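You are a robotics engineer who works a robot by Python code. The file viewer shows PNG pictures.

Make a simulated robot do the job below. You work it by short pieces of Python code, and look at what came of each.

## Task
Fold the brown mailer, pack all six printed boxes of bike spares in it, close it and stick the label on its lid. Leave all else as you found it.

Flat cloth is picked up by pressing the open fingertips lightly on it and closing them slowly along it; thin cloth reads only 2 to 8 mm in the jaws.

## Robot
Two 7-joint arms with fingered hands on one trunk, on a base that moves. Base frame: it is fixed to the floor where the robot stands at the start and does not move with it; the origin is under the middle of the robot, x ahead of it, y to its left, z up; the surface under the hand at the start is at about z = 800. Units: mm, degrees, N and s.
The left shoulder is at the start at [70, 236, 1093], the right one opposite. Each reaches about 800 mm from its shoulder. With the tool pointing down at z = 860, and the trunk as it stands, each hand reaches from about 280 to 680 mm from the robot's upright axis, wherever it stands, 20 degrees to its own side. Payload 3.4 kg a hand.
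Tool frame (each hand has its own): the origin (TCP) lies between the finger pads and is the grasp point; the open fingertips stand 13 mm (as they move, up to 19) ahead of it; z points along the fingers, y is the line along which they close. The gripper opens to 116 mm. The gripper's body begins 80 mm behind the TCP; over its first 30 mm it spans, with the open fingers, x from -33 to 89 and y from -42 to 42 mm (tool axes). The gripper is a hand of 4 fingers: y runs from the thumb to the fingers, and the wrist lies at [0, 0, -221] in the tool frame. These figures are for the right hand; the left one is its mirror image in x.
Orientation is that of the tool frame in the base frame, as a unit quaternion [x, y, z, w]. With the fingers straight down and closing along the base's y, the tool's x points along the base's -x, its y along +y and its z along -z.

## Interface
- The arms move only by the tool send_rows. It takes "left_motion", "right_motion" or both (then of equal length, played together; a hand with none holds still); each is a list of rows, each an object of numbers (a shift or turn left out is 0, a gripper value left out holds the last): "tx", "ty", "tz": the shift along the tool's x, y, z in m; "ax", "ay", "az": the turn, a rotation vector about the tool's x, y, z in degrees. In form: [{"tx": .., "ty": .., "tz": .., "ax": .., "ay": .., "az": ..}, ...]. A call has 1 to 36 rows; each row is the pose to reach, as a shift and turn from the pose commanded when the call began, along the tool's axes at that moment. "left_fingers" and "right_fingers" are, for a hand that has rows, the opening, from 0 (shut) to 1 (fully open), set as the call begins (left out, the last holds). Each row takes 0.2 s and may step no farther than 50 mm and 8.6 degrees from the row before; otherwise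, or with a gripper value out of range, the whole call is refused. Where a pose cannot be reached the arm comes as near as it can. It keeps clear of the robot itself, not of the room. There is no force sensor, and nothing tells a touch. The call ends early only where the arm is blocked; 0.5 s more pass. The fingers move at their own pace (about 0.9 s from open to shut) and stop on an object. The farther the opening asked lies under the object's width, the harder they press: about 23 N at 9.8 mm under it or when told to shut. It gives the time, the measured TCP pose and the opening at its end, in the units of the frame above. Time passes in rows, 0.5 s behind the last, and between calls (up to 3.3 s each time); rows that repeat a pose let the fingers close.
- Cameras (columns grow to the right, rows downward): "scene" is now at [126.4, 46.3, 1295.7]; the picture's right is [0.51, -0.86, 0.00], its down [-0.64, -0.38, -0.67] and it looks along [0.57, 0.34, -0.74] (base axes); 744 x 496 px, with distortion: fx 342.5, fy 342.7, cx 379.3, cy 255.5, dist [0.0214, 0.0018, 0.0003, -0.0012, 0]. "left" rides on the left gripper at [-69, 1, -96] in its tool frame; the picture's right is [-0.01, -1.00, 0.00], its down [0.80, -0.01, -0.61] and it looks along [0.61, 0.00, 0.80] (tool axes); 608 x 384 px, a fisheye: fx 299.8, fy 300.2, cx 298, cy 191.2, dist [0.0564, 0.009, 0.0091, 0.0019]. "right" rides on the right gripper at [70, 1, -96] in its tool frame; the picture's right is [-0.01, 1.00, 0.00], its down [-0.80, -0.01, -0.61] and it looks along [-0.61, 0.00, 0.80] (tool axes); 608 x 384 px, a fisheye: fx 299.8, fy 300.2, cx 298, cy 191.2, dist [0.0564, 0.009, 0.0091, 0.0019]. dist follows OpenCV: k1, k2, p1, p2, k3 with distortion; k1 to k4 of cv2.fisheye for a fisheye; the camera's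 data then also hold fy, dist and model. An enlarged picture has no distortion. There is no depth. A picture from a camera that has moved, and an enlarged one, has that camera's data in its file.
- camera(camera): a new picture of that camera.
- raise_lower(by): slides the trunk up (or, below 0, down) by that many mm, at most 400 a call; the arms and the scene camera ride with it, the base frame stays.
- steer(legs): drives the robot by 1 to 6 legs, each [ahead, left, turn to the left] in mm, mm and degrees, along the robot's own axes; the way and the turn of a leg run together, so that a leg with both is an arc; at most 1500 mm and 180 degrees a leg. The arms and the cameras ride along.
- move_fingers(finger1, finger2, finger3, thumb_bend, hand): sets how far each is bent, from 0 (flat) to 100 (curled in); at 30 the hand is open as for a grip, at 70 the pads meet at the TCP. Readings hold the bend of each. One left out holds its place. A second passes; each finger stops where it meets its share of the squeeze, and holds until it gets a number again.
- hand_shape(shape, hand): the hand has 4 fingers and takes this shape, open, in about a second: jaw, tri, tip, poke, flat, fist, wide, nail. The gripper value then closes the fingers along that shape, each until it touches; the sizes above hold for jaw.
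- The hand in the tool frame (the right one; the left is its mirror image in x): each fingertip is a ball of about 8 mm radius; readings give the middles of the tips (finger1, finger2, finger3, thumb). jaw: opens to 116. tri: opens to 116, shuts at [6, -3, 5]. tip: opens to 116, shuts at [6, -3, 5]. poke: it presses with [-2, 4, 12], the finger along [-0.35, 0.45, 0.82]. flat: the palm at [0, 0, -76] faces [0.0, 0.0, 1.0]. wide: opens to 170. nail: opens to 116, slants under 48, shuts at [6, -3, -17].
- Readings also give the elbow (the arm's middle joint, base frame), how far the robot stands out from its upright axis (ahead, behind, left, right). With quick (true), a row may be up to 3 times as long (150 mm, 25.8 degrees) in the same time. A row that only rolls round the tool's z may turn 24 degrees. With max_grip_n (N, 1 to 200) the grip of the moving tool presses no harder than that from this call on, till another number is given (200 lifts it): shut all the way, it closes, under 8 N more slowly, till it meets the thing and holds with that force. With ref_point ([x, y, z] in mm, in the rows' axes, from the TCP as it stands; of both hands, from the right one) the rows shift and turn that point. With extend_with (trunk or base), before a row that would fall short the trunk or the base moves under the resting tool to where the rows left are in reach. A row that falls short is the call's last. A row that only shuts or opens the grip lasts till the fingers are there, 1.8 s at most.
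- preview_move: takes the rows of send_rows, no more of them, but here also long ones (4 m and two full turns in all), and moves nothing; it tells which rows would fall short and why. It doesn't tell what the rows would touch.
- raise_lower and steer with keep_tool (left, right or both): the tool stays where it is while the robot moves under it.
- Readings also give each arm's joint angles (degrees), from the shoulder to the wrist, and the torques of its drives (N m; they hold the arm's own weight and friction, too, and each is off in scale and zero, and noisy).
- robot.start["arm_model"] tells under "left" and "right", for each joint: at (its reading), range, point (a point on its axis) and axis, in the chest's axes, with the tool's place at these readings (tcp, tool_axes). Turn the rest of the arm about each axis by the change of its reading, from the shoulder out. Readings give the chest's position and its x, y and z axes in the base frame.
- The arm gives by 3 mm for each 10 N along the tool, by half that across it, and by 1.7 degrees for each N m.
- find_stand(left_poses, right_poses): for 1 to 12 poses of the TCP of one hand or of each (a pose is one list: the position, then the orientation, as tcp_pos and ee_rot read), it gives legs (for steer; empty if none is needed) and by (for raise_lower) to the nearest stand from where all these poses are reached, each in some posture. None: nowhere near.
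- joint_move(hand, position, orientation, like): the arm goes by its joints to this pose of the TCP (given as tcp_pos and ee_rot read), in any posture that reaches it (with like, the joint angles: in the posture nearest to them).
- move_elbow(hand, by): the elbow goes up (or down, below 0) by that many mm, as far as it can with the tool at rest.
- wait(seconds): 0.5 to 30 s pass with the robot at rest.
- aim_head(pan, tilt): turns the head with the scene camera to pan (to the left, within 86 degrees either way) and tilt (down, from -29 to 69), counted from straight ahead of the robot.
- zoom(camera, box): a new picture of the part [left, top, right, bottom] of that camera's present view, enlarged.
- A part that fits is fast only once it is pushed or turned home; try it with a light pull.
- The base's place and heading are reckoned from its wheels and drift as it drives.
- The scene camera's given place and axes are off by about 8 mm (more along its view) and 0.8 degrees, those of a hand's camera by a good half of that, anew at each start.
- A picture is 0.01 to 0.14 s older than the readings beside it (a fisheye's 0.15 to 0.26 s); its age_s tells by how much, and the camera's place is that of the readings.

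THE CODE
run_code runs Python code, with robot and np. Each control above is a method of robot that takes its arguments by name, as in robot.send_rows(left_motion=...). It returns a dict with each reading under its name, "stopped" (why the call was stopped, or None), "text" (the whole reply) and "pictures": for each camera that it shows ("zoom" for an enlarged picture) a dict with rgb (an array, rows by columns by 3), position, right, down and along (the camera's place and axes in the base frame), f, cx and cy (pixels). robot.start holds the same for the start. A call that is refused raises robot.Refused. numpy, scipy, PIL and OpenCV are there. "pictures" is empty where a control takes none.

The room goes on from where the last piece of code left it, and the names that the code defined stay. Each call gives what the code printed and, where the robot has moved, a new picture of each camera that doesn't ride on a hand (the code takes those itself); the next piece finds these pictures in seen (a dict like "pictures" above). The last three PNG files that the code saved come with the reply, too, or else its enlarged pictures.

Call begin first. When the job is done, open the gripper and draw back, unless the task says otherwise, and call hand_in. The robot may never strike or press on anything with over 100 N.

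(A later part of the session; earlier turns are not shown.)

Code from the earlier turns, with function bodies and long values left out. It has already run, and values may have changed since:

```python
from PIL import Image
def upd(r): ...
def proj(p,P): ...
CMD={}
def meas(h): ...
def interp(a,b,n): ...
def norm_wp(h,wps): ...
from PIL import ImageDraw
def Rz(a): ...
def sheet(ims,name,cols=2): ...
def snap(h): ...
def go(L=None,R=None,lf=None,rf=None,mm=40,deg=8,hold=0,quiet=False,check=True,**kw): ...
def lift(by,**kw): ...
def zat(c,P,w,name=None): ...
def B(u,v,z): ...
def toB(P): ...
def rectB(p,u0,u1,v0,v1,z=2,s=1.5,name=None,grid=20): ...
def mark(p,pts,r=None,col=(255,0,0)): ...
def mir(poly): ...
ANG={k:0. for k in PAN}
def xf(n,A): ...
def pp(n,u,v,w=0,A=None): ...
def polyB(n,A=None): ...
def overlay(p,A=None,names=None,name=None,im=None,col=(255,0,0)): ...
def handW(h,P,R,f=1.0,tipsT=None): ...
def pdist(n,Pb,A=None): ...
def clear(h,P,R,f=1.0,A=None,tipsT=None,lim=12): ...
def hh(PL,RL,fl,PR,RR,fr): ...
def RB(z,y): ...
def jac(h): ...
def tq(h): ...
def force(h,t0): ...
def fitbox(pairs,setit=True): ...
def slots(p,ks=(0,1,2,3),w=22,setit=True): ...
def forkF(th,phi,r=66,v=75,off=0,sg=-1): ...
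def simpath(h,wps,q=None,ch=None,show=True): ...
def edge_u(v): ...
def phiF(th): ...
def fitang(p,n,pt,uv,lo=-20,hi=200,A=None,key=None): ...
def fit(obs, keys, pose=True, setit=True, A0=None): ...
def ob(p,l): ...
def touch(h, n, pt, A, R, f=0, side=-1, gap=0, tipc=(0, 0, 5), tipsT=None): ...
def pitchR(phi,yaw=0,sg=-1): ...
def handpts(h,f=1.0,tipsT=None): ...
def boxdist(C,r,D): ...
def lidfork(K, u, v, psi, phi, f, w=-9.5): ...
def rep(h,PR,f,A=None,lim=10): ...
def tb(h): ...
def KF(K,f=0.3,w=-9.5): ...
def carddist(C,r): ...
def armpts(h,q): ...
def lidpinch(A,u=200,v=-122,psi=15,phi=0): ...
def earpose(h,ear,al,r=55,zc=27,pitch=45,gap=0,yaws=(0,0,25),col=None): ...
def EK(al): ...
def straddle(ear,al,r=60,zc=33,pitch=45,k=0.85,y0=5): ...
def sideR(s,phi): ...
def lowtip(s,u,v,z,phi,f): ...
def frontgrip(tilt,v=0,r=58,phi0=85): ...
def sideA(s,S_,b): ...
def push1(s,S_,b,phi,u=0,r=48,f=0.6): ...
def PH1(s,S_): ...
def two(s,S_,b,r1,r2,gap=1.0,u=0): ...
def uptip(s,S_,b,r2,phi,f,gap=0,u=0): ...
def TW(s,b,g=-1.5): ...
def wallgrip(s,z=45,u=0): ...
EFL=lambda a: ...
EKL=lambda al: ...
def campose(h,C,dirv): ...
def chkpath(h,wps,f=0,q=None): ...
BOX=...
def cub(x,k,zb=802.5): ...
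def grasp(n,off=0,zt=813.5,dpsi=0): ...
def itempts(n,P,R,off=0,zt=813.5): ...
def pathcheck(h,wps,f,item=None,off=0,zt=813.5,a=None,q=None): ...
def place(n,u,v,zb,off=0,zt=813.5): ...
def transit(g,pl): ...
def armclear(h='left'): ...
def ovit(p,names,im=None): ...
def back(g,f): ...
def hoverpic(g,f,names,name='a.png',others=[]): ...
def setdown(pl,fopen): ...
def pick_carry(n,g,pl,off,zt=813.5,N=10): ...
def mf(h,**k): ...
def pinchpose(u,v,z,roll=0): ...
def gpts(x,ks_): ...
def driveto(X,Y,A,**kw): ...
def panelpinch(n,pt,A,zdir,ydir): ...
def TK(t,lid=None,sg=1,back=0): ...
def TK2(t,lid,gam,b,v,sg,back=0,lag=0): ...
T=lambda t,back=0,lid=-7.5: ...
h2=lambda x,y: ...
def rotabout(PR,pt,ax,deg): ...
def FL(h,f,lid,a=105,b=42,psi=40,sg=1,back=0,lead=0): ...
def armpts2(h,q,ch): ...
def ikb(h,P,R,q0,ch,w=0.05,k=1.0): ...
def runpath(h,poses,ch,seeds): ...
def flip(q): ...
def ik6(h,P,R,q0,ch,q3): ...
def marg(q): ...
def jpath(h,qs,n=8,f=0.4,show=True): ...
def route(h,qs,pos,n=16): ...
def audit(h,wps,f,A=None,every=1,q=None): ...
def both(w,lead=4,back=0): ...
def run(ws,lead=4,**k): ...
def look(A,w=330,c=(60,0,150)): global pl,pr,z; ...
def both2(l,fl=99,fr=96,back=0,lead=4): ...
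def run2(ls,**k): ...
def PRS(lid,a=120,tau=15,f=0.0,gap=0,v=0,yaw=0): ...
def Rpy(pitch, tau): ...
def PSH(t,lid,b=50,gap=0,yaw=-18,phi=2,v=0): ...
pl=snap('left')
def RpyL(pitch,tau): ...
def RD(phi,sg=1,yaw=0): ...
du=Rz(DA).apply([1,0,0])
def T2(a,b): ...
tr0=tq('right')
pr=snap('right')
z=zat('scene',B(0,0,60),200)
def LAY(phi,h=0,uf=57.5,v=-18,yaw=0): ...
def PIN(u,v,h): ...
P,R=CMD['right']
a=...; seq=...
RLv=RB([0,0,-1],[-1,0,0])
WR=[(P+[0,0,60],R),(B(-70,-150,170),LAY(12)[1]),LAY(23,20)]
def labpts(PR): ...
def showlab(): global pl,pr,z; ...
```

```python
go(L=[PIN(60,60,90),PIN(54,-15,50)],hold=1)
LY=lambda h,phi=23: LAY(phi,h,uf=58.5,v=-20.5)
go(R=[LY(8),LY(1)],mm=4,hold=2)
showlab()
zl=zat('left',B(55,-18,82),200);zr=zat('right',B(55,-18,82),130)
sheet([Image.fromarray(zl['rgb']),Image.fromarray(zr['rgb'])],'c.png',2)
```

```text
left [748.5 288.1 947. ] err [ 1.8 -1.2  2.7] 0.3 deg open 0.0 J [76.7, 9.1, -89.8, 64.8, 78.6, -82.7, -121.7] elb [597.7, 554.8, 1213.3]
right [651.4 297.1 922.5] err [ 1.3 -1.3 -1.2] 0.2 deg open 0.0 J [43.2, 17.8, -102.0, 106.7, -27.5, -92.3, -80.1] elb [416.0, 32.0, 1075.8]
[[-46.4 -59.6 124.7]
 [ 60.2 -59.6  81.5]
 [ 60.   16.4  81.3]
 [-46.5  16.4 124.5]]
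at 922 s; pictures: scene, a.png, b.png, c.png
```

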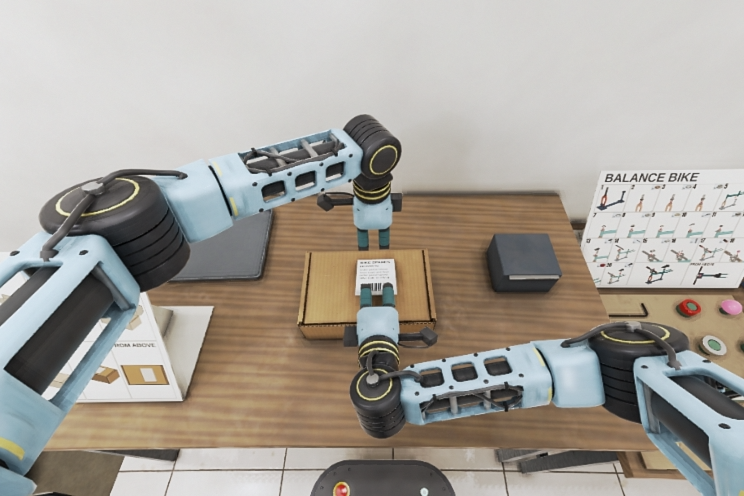

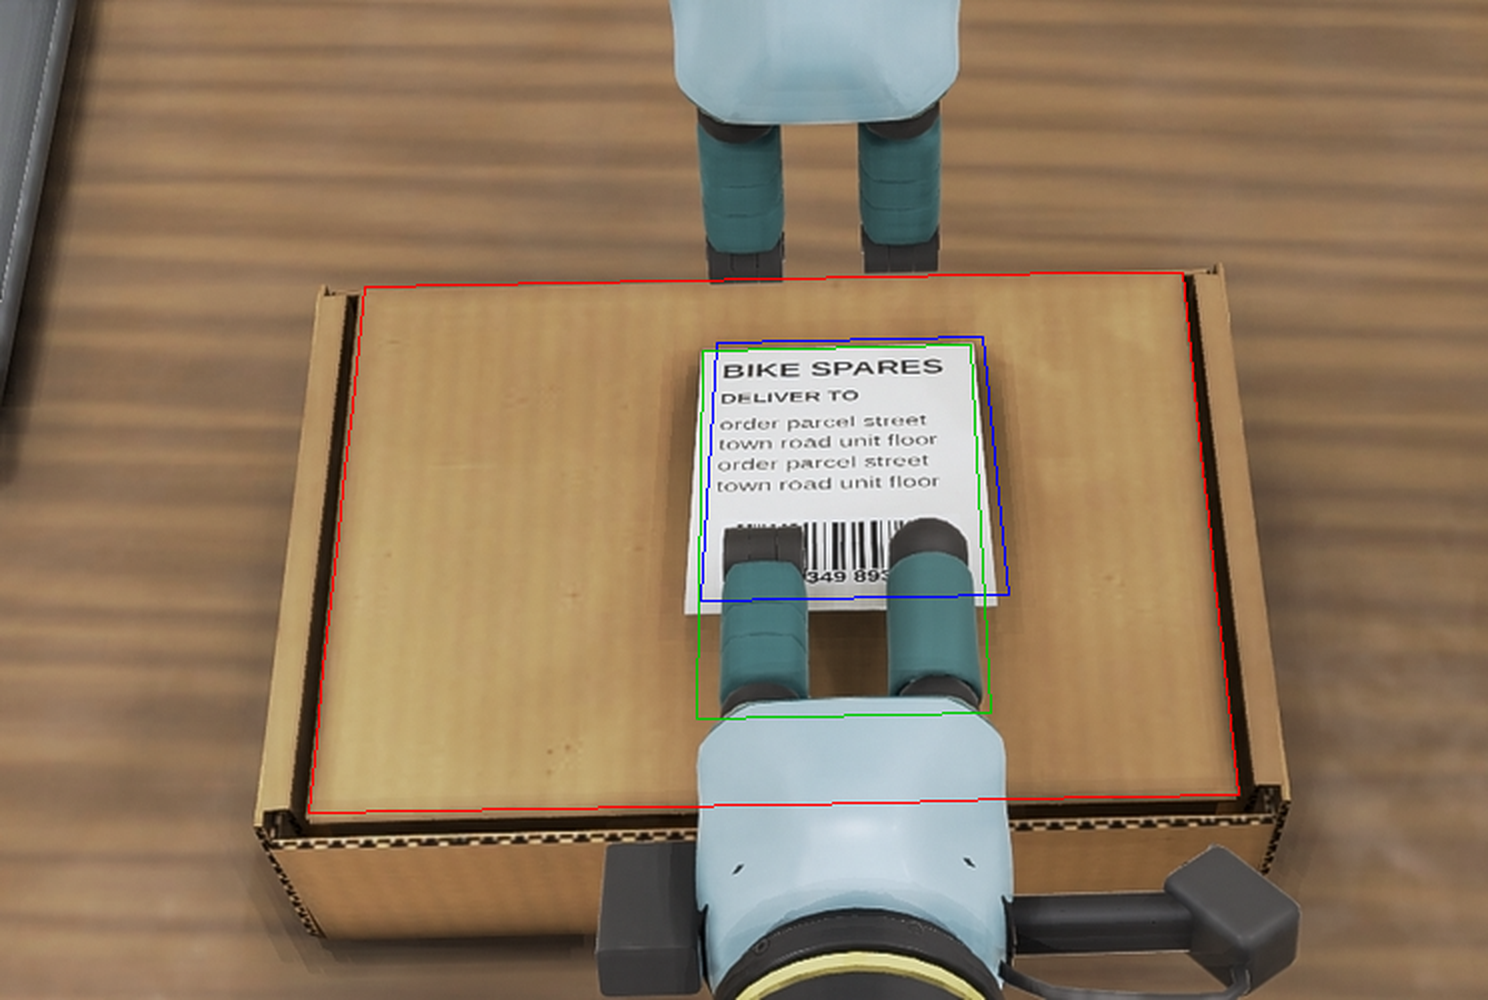

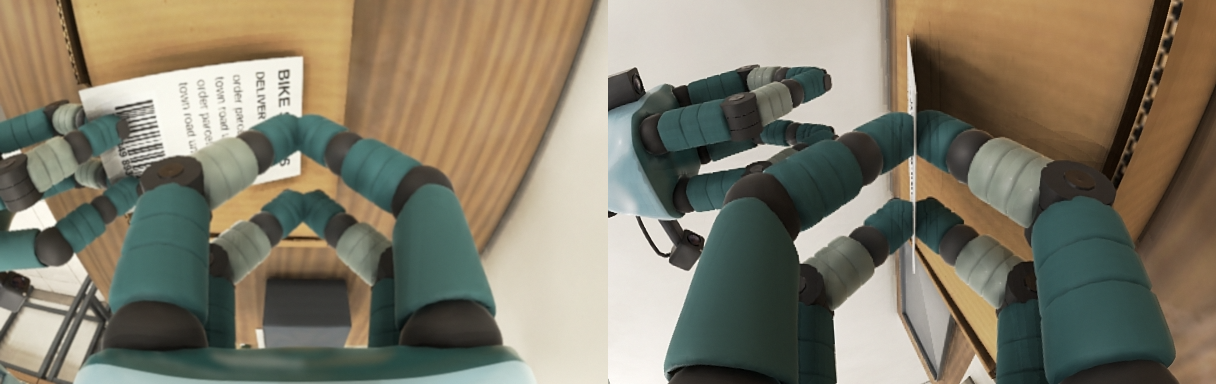

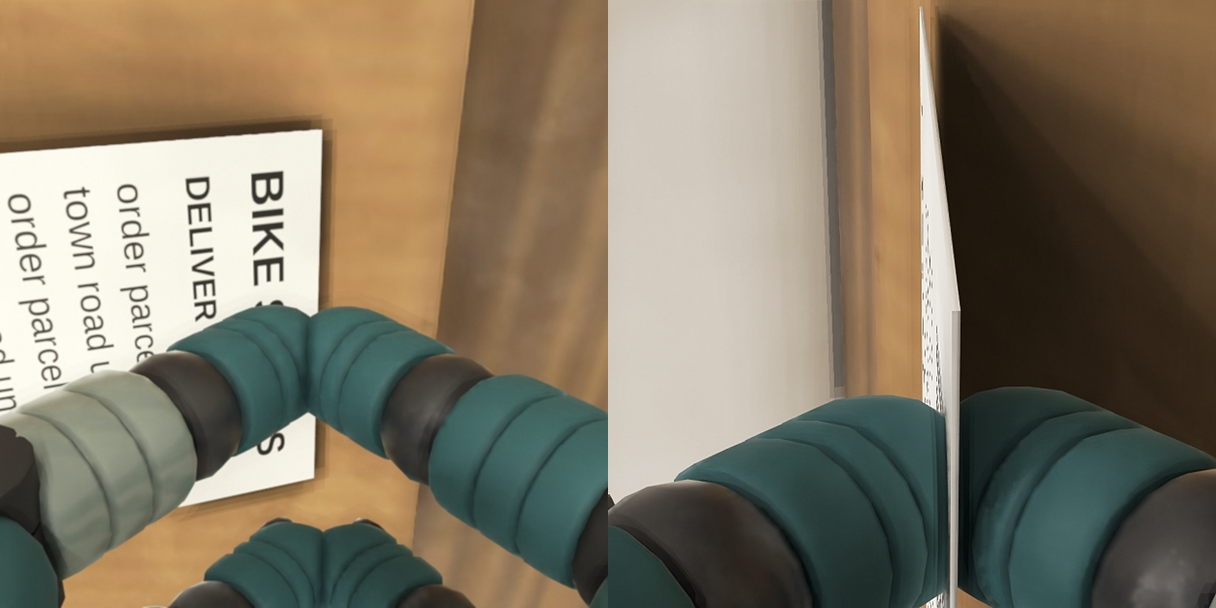

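```python
go(R=LY(-2,24.5),hold=2)
go(L=PIN(49.5,-17,12),mm=15,hold=2);tl0=tq('left');print(tb('left'))
for h in (6,3,1,-1):
    go(L=PIN(49.5,-17,h),hold=2,quiet=True);F=force('left',tl0);print(h,F,toB(meas('left')[0]),toB(meas('right')[0]))
    if F[2]<-4.5: break
showlab()
zl=zat('left',B(55,-18,82),200);zr=zat('right',B(55,-18,82),160)
sheet([Image.fromarray(zl['rgb']),Image.fromarray(zr['rgb'])],'c.png',2)
```

```text
right [652.8 298.6 922.1] err [ 1.6  0.3 -1.2] 0.2 deg open 0.0 J [43.4, 17.9, -101.0, 107.0, -25.6, -91.8, -80.9] elb [412.4, 33.2, 1077.9]
left [742.1 286.8 906.8] err [ 0.1 -1.2  0.5] 0.1 deg open 0.0 J [72.9, 7.9, -91.2, 62.2, 76.2, -79.1, -122.3] elb [592.1, 549.1, 1192.9]
[[ 43.6   0.6 102.8]
 [ 47.  -37.2 102.8]
 [ 55.3 -37.3 102.7]
 [ 54.1   1.  103.6]]
6 [ 0.1 -1.  -0.5] [ 49.2 -17.7 101.5] [-40.4 -20.1 121.9]
3 [ 0.2 -1.4 -2.6] [ 50.7 -17.6 100.2] [-40.5 -20.1 121.8]
1 [ 0.1 -2.  -6.2] [ 50.1 -18.   99.6] [-40.6 -20.1 121.8]
[[-45.5 -58.1 124. ]
 [ 59.8 -57.8  77.9]
 [ 59.6  18.2  78. ]
 [-45.7  17.9 124.1]]
at 928 s; pictures: scene, a.png, b.png, c.png
```

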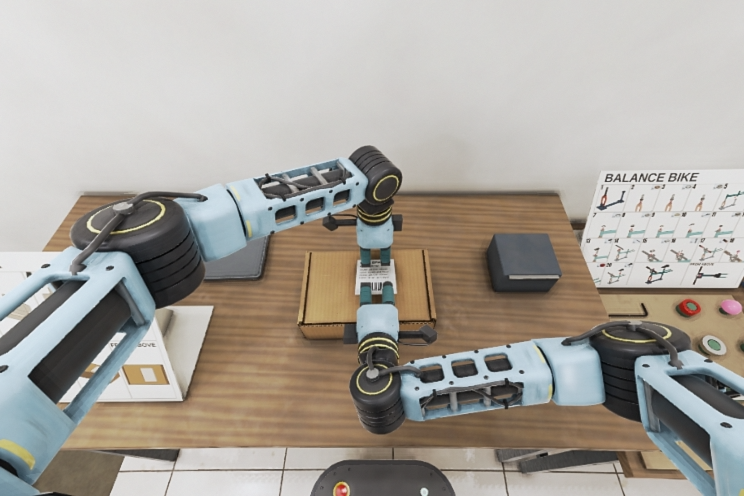

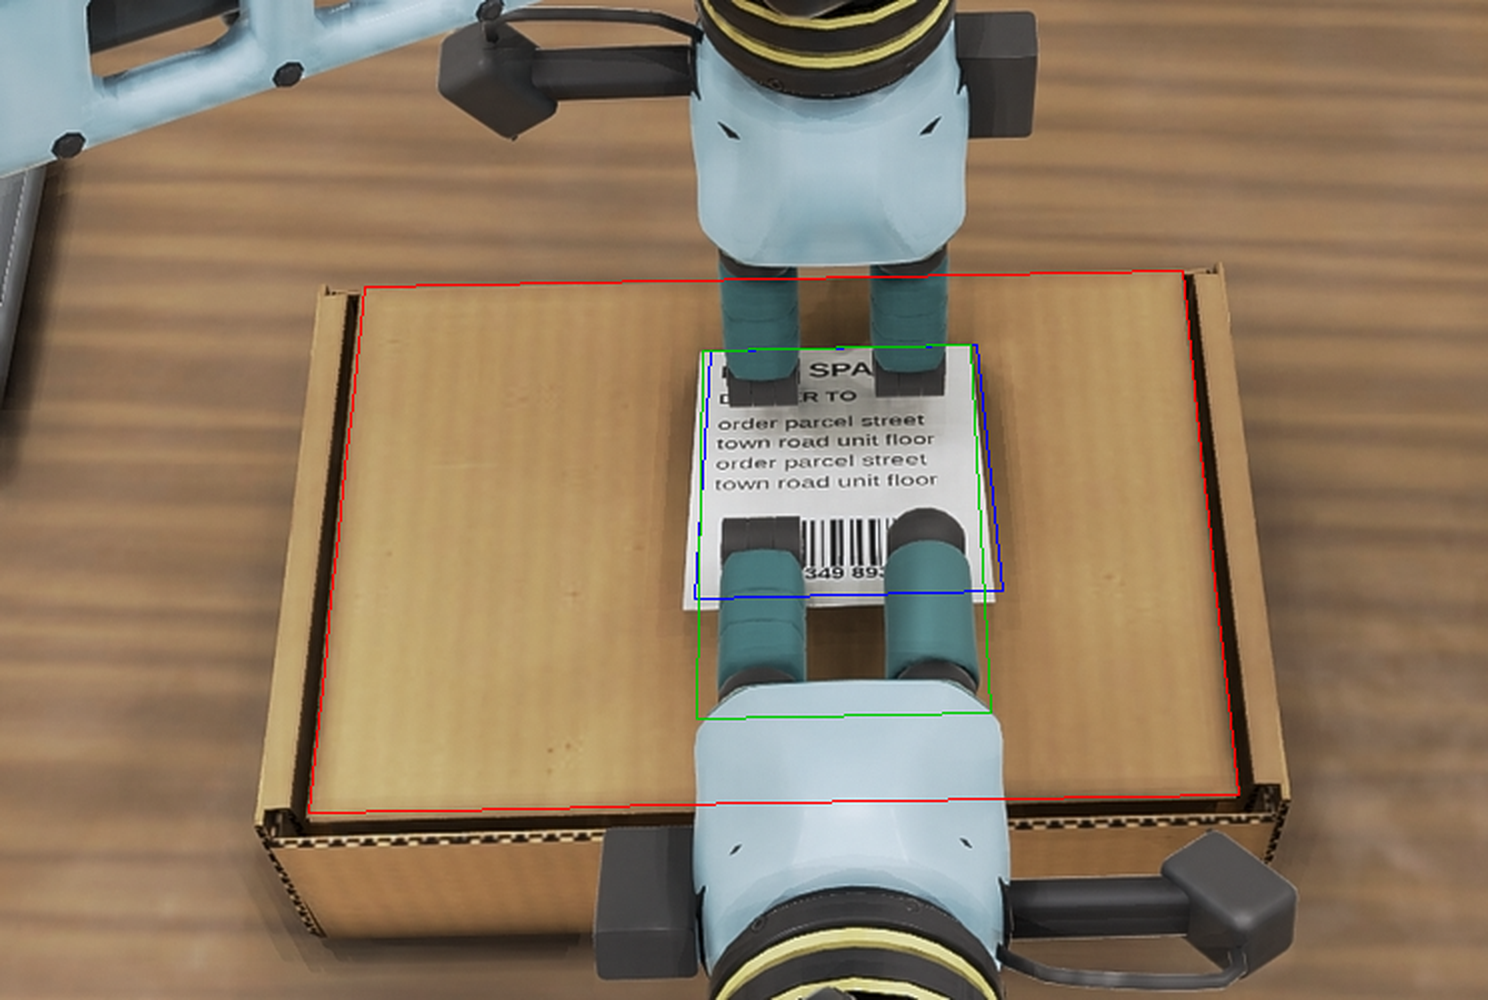

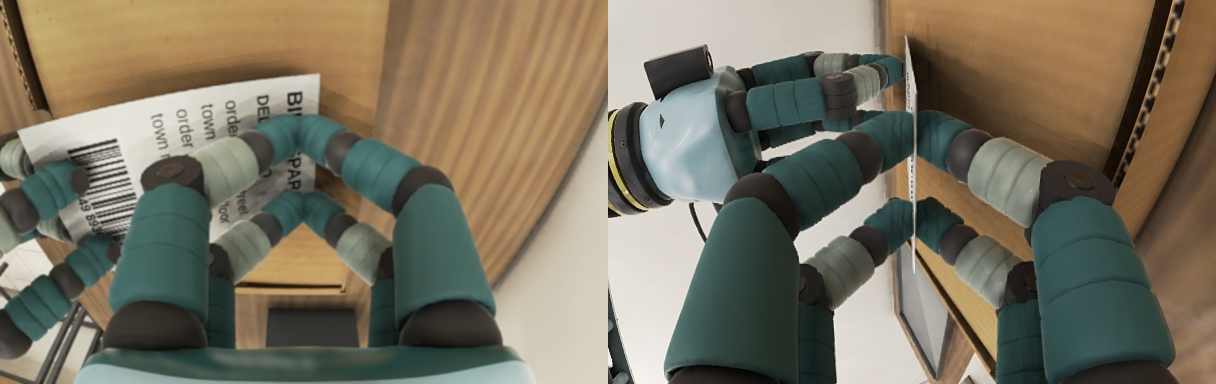

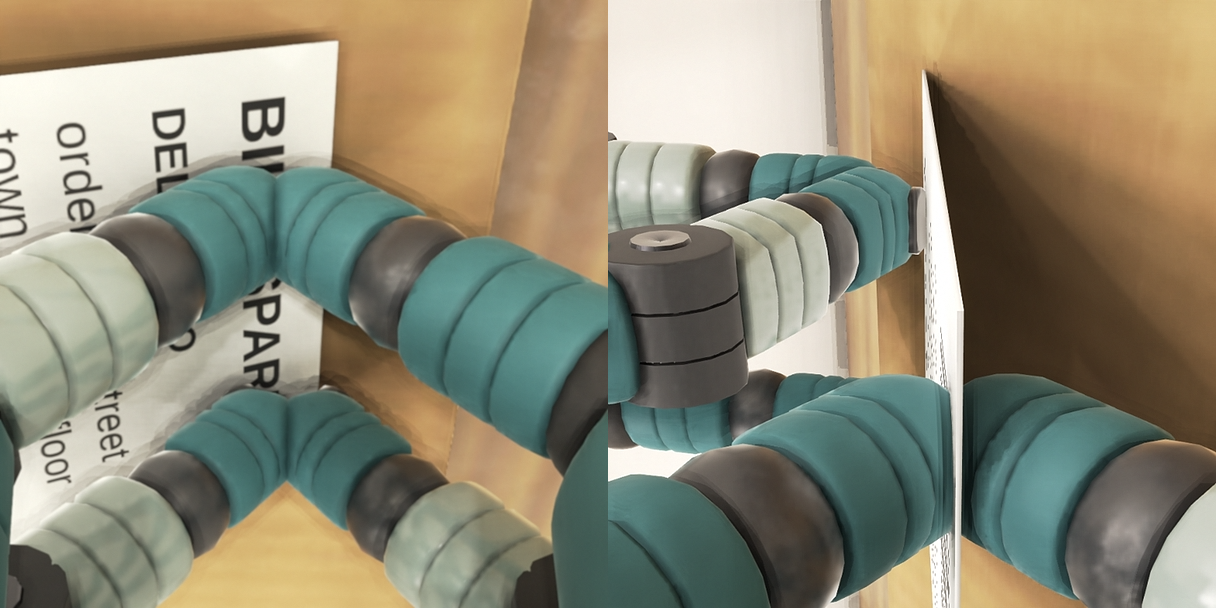

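```python
P,R=CMD['right']
go(R=(P,R),rf=0.12,hold=3)
bk=Rz(BOX['a']).apply([-1,0,0])
go(R=[(P+bk*24+[0,0,3],R),(P+bk*60+[0,0,20],R)],mm=4,hold=2)
print(force('left',tl0),toB(meas('left')[0]))
showlab()
```

```text
right [652.4 298.5 921.9] err [ 1.2  0.2 -1.4] 0.2 deg open 14.1 J [43.4, 17.9, -101.0, 107.0, -25.6, -91.8, -80.9] elb [412.4, 33.2, 1077.9]
right [596.5 308.3 940.7] err [ 4.6  1.  -2.6] 0.2 deg open 13.8 J [40.2, 17.7, -104.4, 116.0, -30.1, -101.8, -82.8] elb [403.0, 37.1, 1063.0]
[ 0.  -0.7  0.5] [ 49.4 -18.2  96.3]
[[-102.3  -56.9  143. ]
 [   3.   -56.6   96.7]
 [   2.8   19.4   96.7]
 [-102.5   19.1  143. ]]
at 934 s; pictures: scene, a.png, b.png
```

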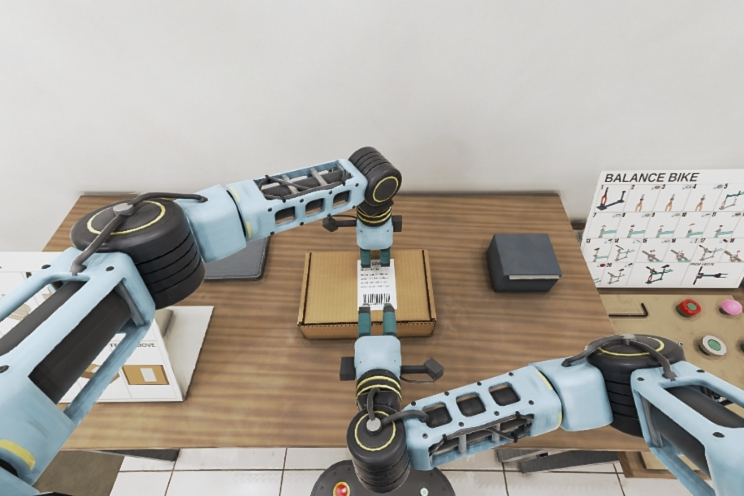

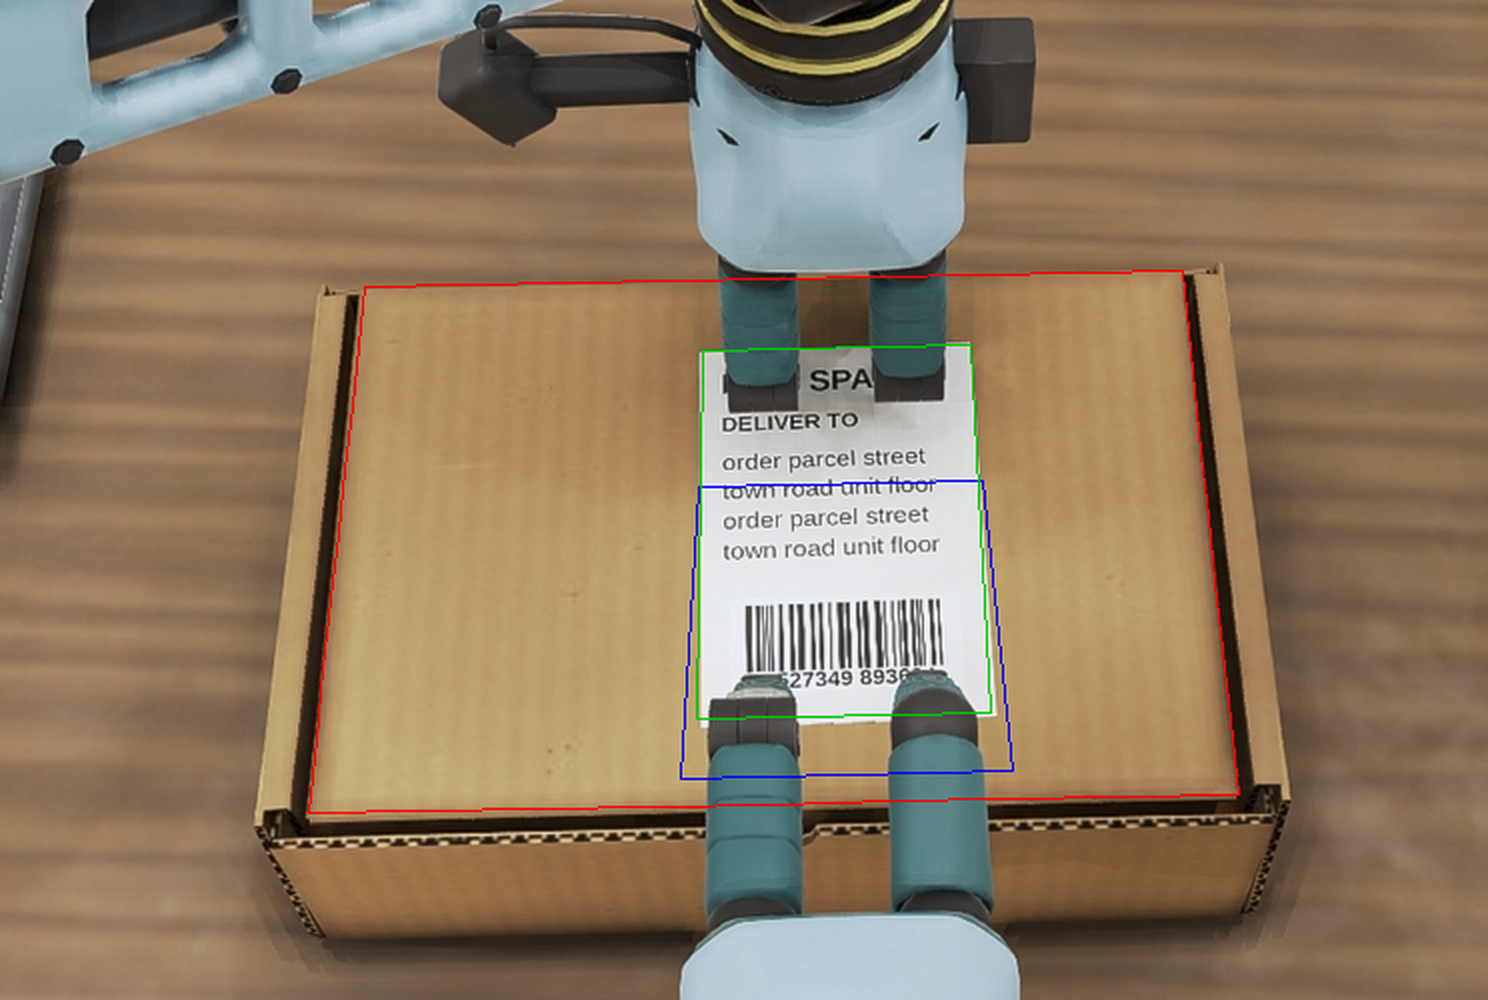

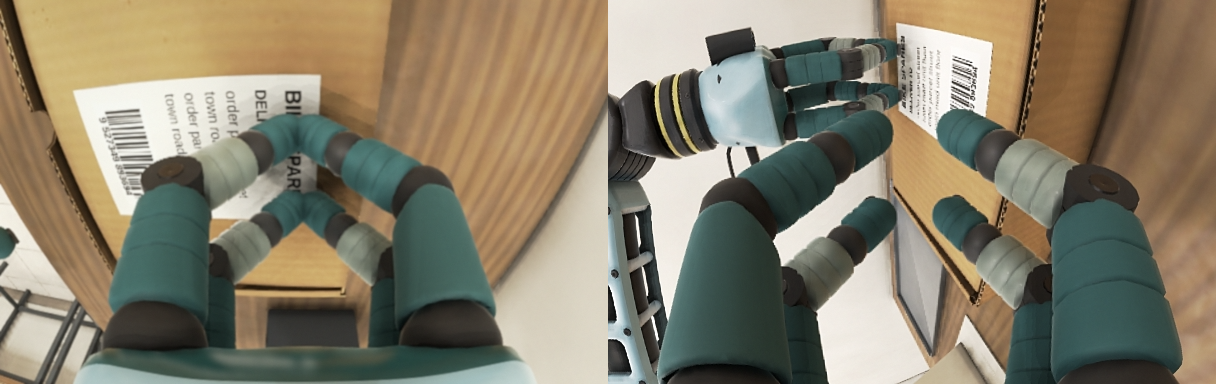

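```python
go(R=[(B(-110,-200,190),RD(20,-1))],rf=0.6,hold=0)
def press(u,v,Ft=12,h0=4):
    go(L=PIN(u,v,14),mm=25,hold=1,quiet=True);go(L=PIN(u,v,h0+3),hold=1,quiet=True);t0=tq('left')
    for h in np.arange(h0-4,-16,-2.):
        go(L=PIN(u,v,h),hold=1,quiet=True);F=force('left',t0)
        if F[2]<-Ft: break
    upd(robot.wait(seconds=1.0));F=force('left',t0)
    print('press',u,v,'h',h,'F',F,'tcp',toB(meas('left')[0]))
    go(L=PIN(u,v,14),mm=10,quiet=True)
press(44,-18);press(0,-18);press(-44,-18)
go(L=PIN(-20,-18,50),hold=1)
z=zat('scene',B(0,0,90),200);Image.fromarray(z['rgb']).resize((1488,1000),Image.LANCZOS).save('a.png')
pl=snap('left');Image.fromarray(pl['rgb']).resize((1216,768),Image.LANCZOS).save('b.png')
```

```text
right [557.2 129.7 989.8] err [ 0.5 -1.4 -0.2] 0.1 deg open 69.5 J [50.2, 60.6, -116.1, 144.0, -42.0, -90.9, -75.0] elb [321.2, -118.8, 1166.1]
press 44 -18 h -10.0 F [ -0.1  -0.4 -14.8] tcp [ 44.3 -18.2  92.3]
press 0 -18 h -10.0 F [  0.2  -4.4 -15.2] tcp [ -0.2 -17.7  92.7]
press -44 -18 h -10.0 F [  1.2  -2.  -14.1] tcp [-42.8 -17.2  90.6]
left [672.3 296.6 946.4] err [-0.8 -0.9  2.1] 0.2 deg open 0.0 J [76.4, 17.4, -92.1, 88.4, 76.9, -83.5, -106.1] elb [600.7, 589.3, 1205.9]
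at 960 s; pictures: scene, a.png, b.png
```

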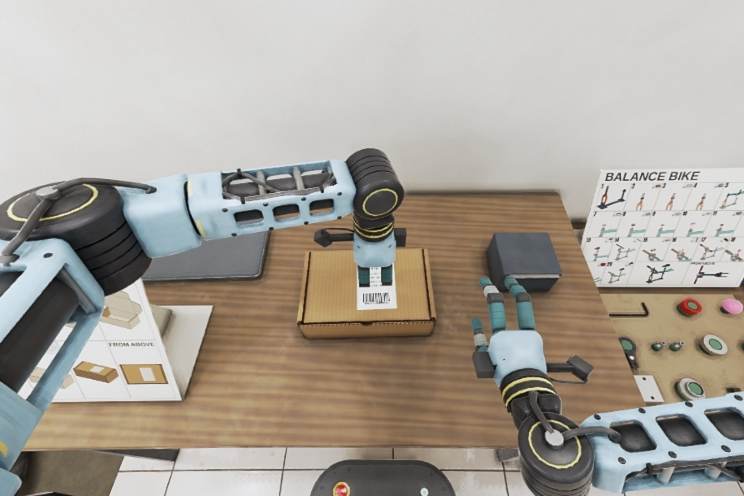

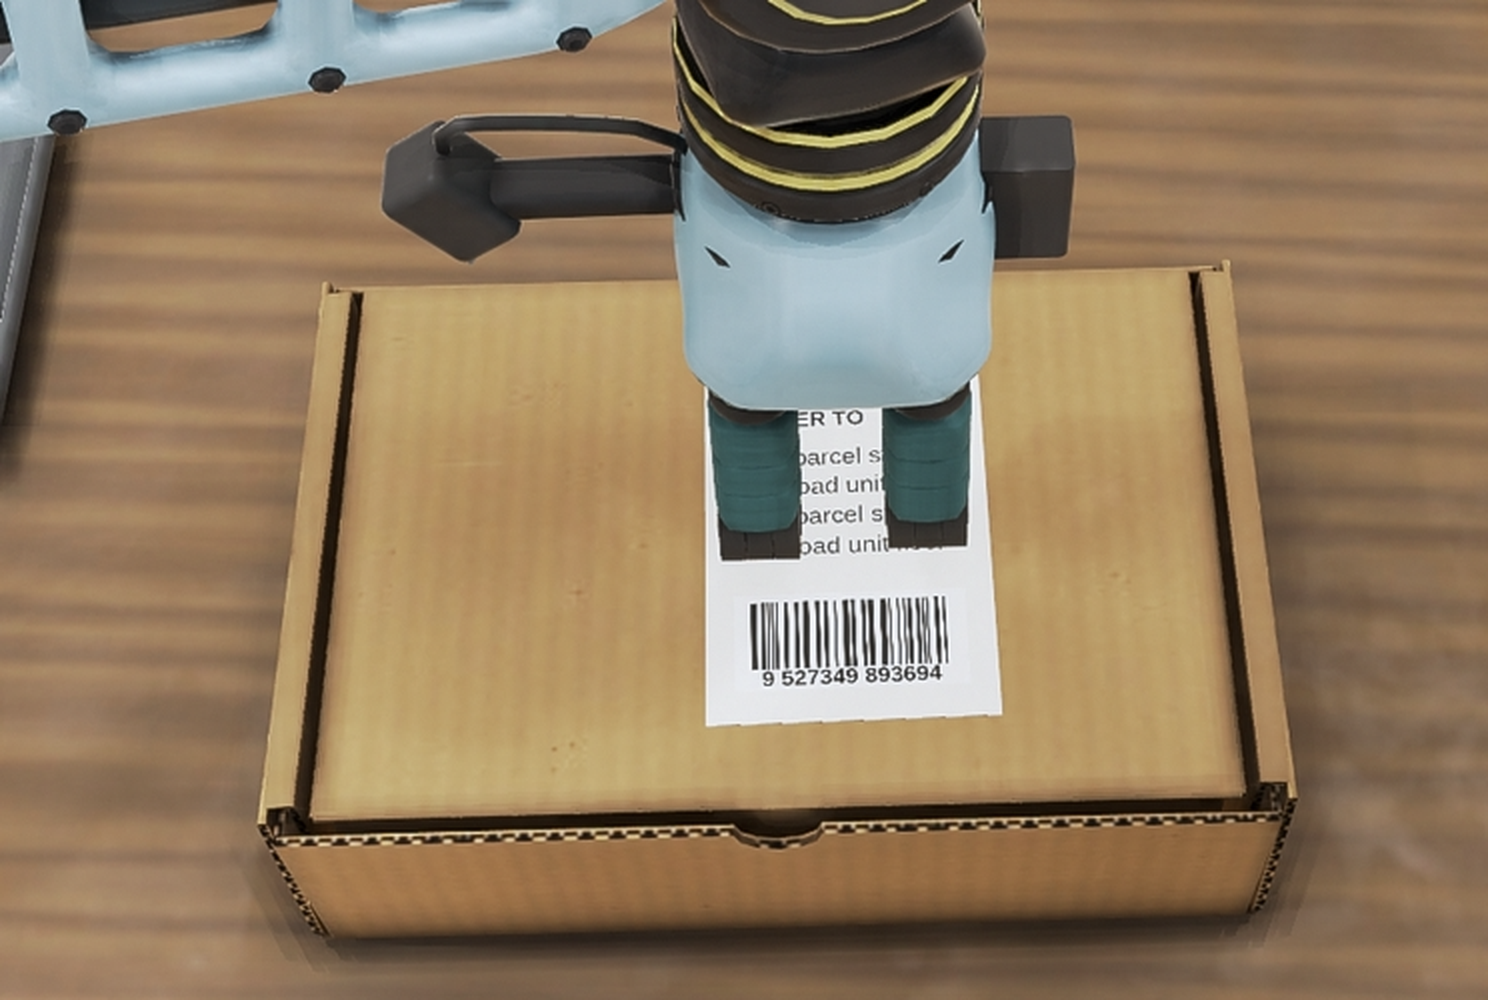

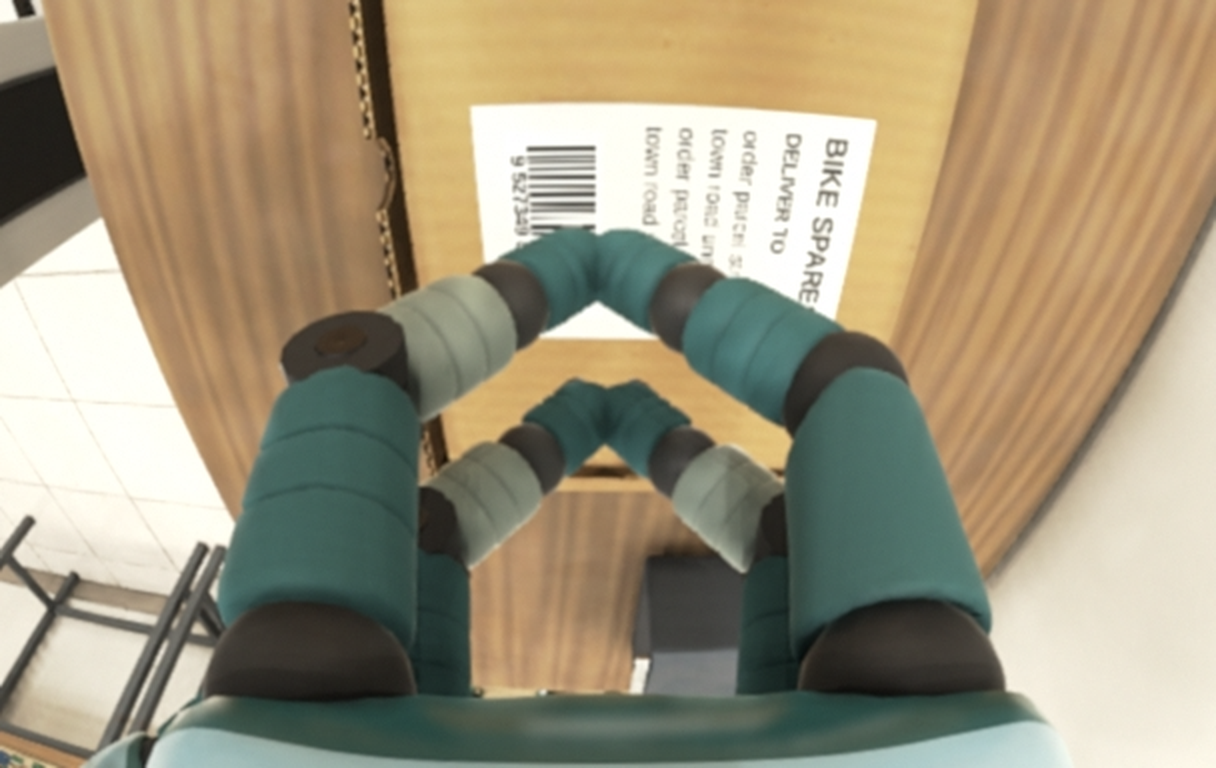

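```python
def press2(u,v,h):
    go(L=[PIN(u,v,10),PIN(u,v,2)],mm=25,hold=1,quiet=True);t0=tq('left')
    go(L=PIN(u,v,h),mm=3,hold=4,quiet=True);print('press',u,v,force('left',t0),toB(meas('left')[0]))
    go(L=PIN(u,v,10),mm=10,quiet=True)
for u,v,h in ((-47,-8,-10.5),(-47,-28,-10.5),(-22,-28,-10.5),(-22,-8,-10.5),(22,-8,-10),(22,-28,-10),(46,-28,-10),(46,-8,-10)): press2(u,v,h)
# light stroke
go(L=PIN(15,-18,10),hold=1,quiet=True);zA=zat('scene',B(0,0,90),200)
go(L=PIN(15,-18,3),hold=1,quiet=True);t0=tq('left')
go(L=PIN(15,-18,-3),mm=2,hold=2,quiet=True);print(force('left',t0))
go(L=PIN(15,-30,-3),mm=2,hold=2,quiet=True);print(force('left',t0),toB(meas('left')[0]))
go(L=[PIN(15,-30,10),PIN(15,-18,10)],mm=10,hold=1,quiet=True);zB=zat('scene',B(0,0,90),200)
sheet([Image.fromarray(x['rgb']) for x in (zA,zB)],'a.png',2)
```

```text
press -47 -8 [  2.6  -2.7 -13.3] [-46.9  -8.7  91.5]
press -47 -28 [  1.1  -2.1 -14.8] [-46.1 -28.3  90.2]
press -22 -28 [ -2.4   0.6 -11.8] [-20.5 -27.9  90.8]
press -22 -8 [ -0.6   2.4 -12.7] [-21.7  -9.2  91.7]
press 22 -8 [  0.3  -1.2 -15.9] [21.1 -8.9 93.2]
press 22 -28 [  0.8  -2.2 -15.8] [ 22.2 -30.4  93.2]
press 46 -28 [  1.5  -1.8 -18.8] [ 45.7 -28.1  92.6]
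press 46 -8 [  1.   -2.3 -16.3] [46.7 -7.8 93.2]
[-0.8  1.8  1.3]
[-0.8  1.   1.9] [ 15.3 -29.9  93.2]
at 995 s; pictures: scene, a.png
```

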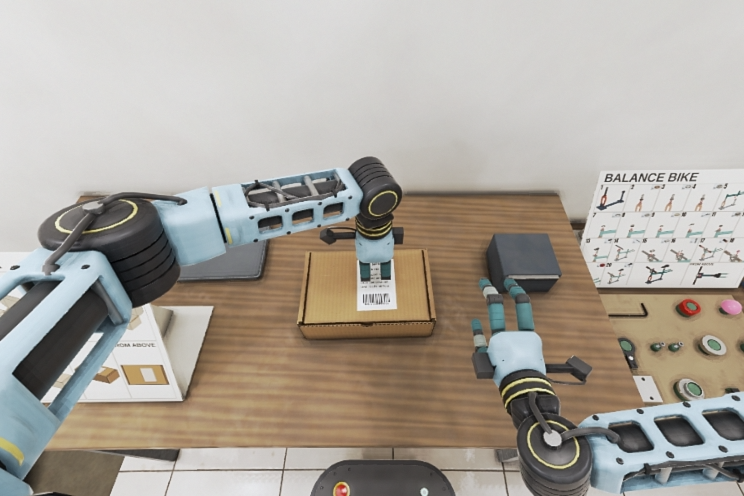

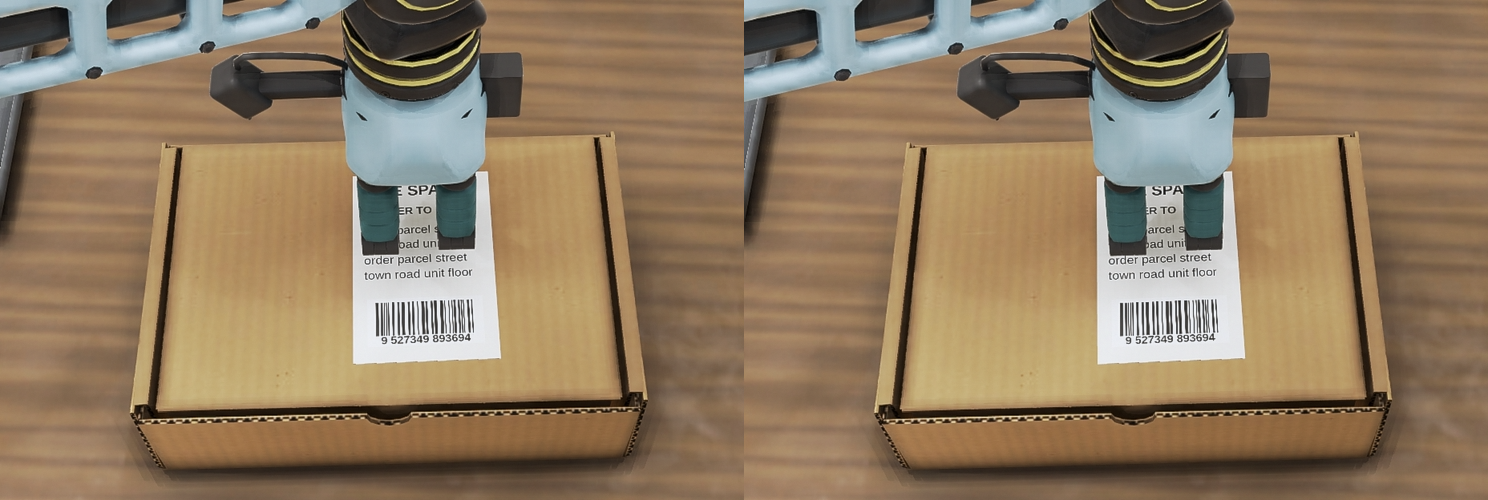

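```python
go(L=PIN(15,-24,3),hold=1,quiet=True);t0=tq('left')
go(L=PIN(15,-24,-6),mm=2,hold=2,quiet=True);print(force('left',t0),toB(meas('left')[0]))
go(L=PIN(15,-10,-6),mm=2,hold=2,quiet=True);print(force('left',t0),toB(meas('left')[0]))
go(L=[PIN(15,-10,10),PIN(15,-18,10)],mm=10,hold=1,quiet=True);zC=zat('scene',B(0,0,90),200)
sheet([Image.fromarray(x['rgb']) for x in (zB,zC)],'a.png',2)
for zz in (zA,zB,zC):
    im=zz['rgb'].astype(int);row=im[345]
    w=np.where((row.min(1)>190))[0];dk=np.where(row.sum(1)<150)[0]
    print('label',w.min(),w.max(),'gaps',dk[dk<300].mean(),dk[dk>500].mean())
```

```text
[ 1.   0.1 -6.3] [ 15.3 -24.9  93.6]
[ 0.5  3.7 -5.3] [ 15.1 -12.9  92.4]
label 353 499 gaps 158.0 619.5
label 354 499 gaps 158.0 620.0
label 353 499 gaps 158.0 619.0
at 1001 s; pictures: scene, a.png
```

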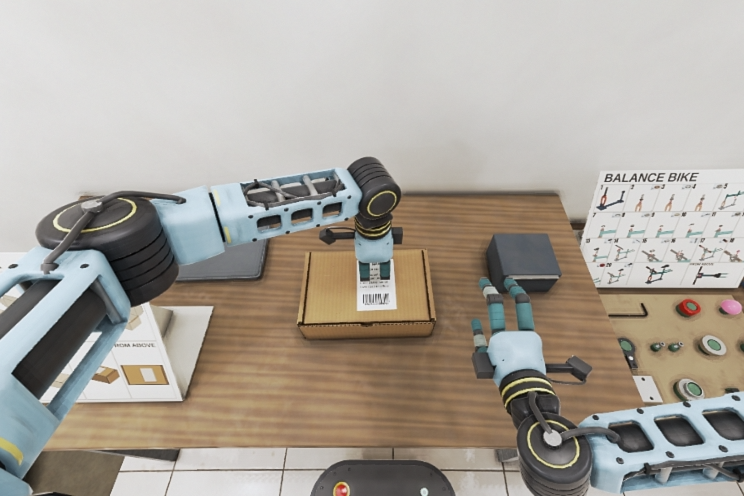

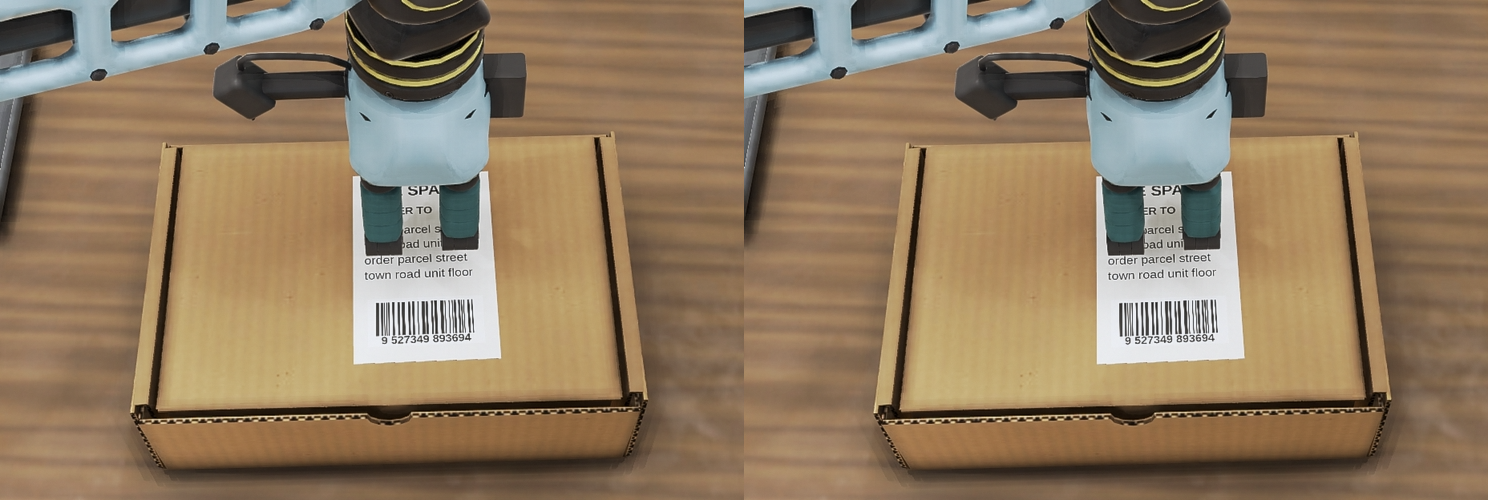

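```python
go(L=PIN(10,-10,90),hold=0,quiet=True)
WL=[(B(-60,90,200),RpyL(90,5)),(B(-150,150,190),RpyL(90,0))]
a=CMD['left'];seq=[]
for w in norm_wp('left',WL): seq+=interp(a,w,3);a=w
audit('left',seq,1.0)
lift(100)
WL=[(p+[0,0,70],r) for p,r in WL]
go(L=WL,lf=1.0,hold=1);print(armclear('left'))
go(R=CMD['right'],rf=1.0,hold=3)
upd(robot.wait(seconds=15))
z=zat('scene',B(0,0,60),200);Image.fromarray(z['rgb']).resize((1488,1000),Image.LANCZOS).save('a.png')
pl=snap('left');pr=snap('right');sheet([Image.fromarray(pl['rgb']),Image.fromarray(pr['rgb'])],'b.png',2)
Image.fromarray(robot.start['pictures']['scene']['rgb']).save('c.png')
```

```text
[686. 337. 990.] [ 77.  27. -86.  95.  80. -88. -81.] e0.0 {'table': 174.4} card 235 117 disp 266 406
[668. 374. 995.] [ 75.  36. -84. 105.  80. -88. -50.] e0.0 {'table': 177.5} card 218 117 disp 282 438
[ 650.  410. 1000.] [ 73.  46. -81. 116.  79. -87. -20.] e0.0 {'table': 181.3} card 181 126 disp 314 472
[623. 435. 997.] [ 72.  51. -82. 123.  78. -87. -17.] e0.0 {'table': 179.8} card 160 136 disp 335 484
[597. 459. 993.] [ 71.  57. -83. 131.  77. -88. -15.] e0.0 {'table': 178.4} card 140 148 disp 359 498
[570. 483. 990.] [ 70.  62. -84. 138.  75. -88. -13.] e0.0 {'table': 177.0} card 123 162 disp 384 513
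None {} [225.0, 365.5, 1374.7]
left [ 567.5  484.3 1061.6] err [-2.4  1.2  1.6] 0.3 deg open 114.8 J [67.2, 62.1, -87.7, 136.7, 69.6, -85.2, -12.9] elb [516.5, 782.6, 1316.9]
226
right [ 557.9  131.7 1090.4] err [ 1.2  0.9 -0.3] 0.0 deg open 115.3 J [50.0, 60.6, -115.7, 143.7, -41.9, -90.6, -75.1] elb [317.7, -118.0, 1265.0]
at 1025 s; pictures: scene, a.png, b.png, c.png
```

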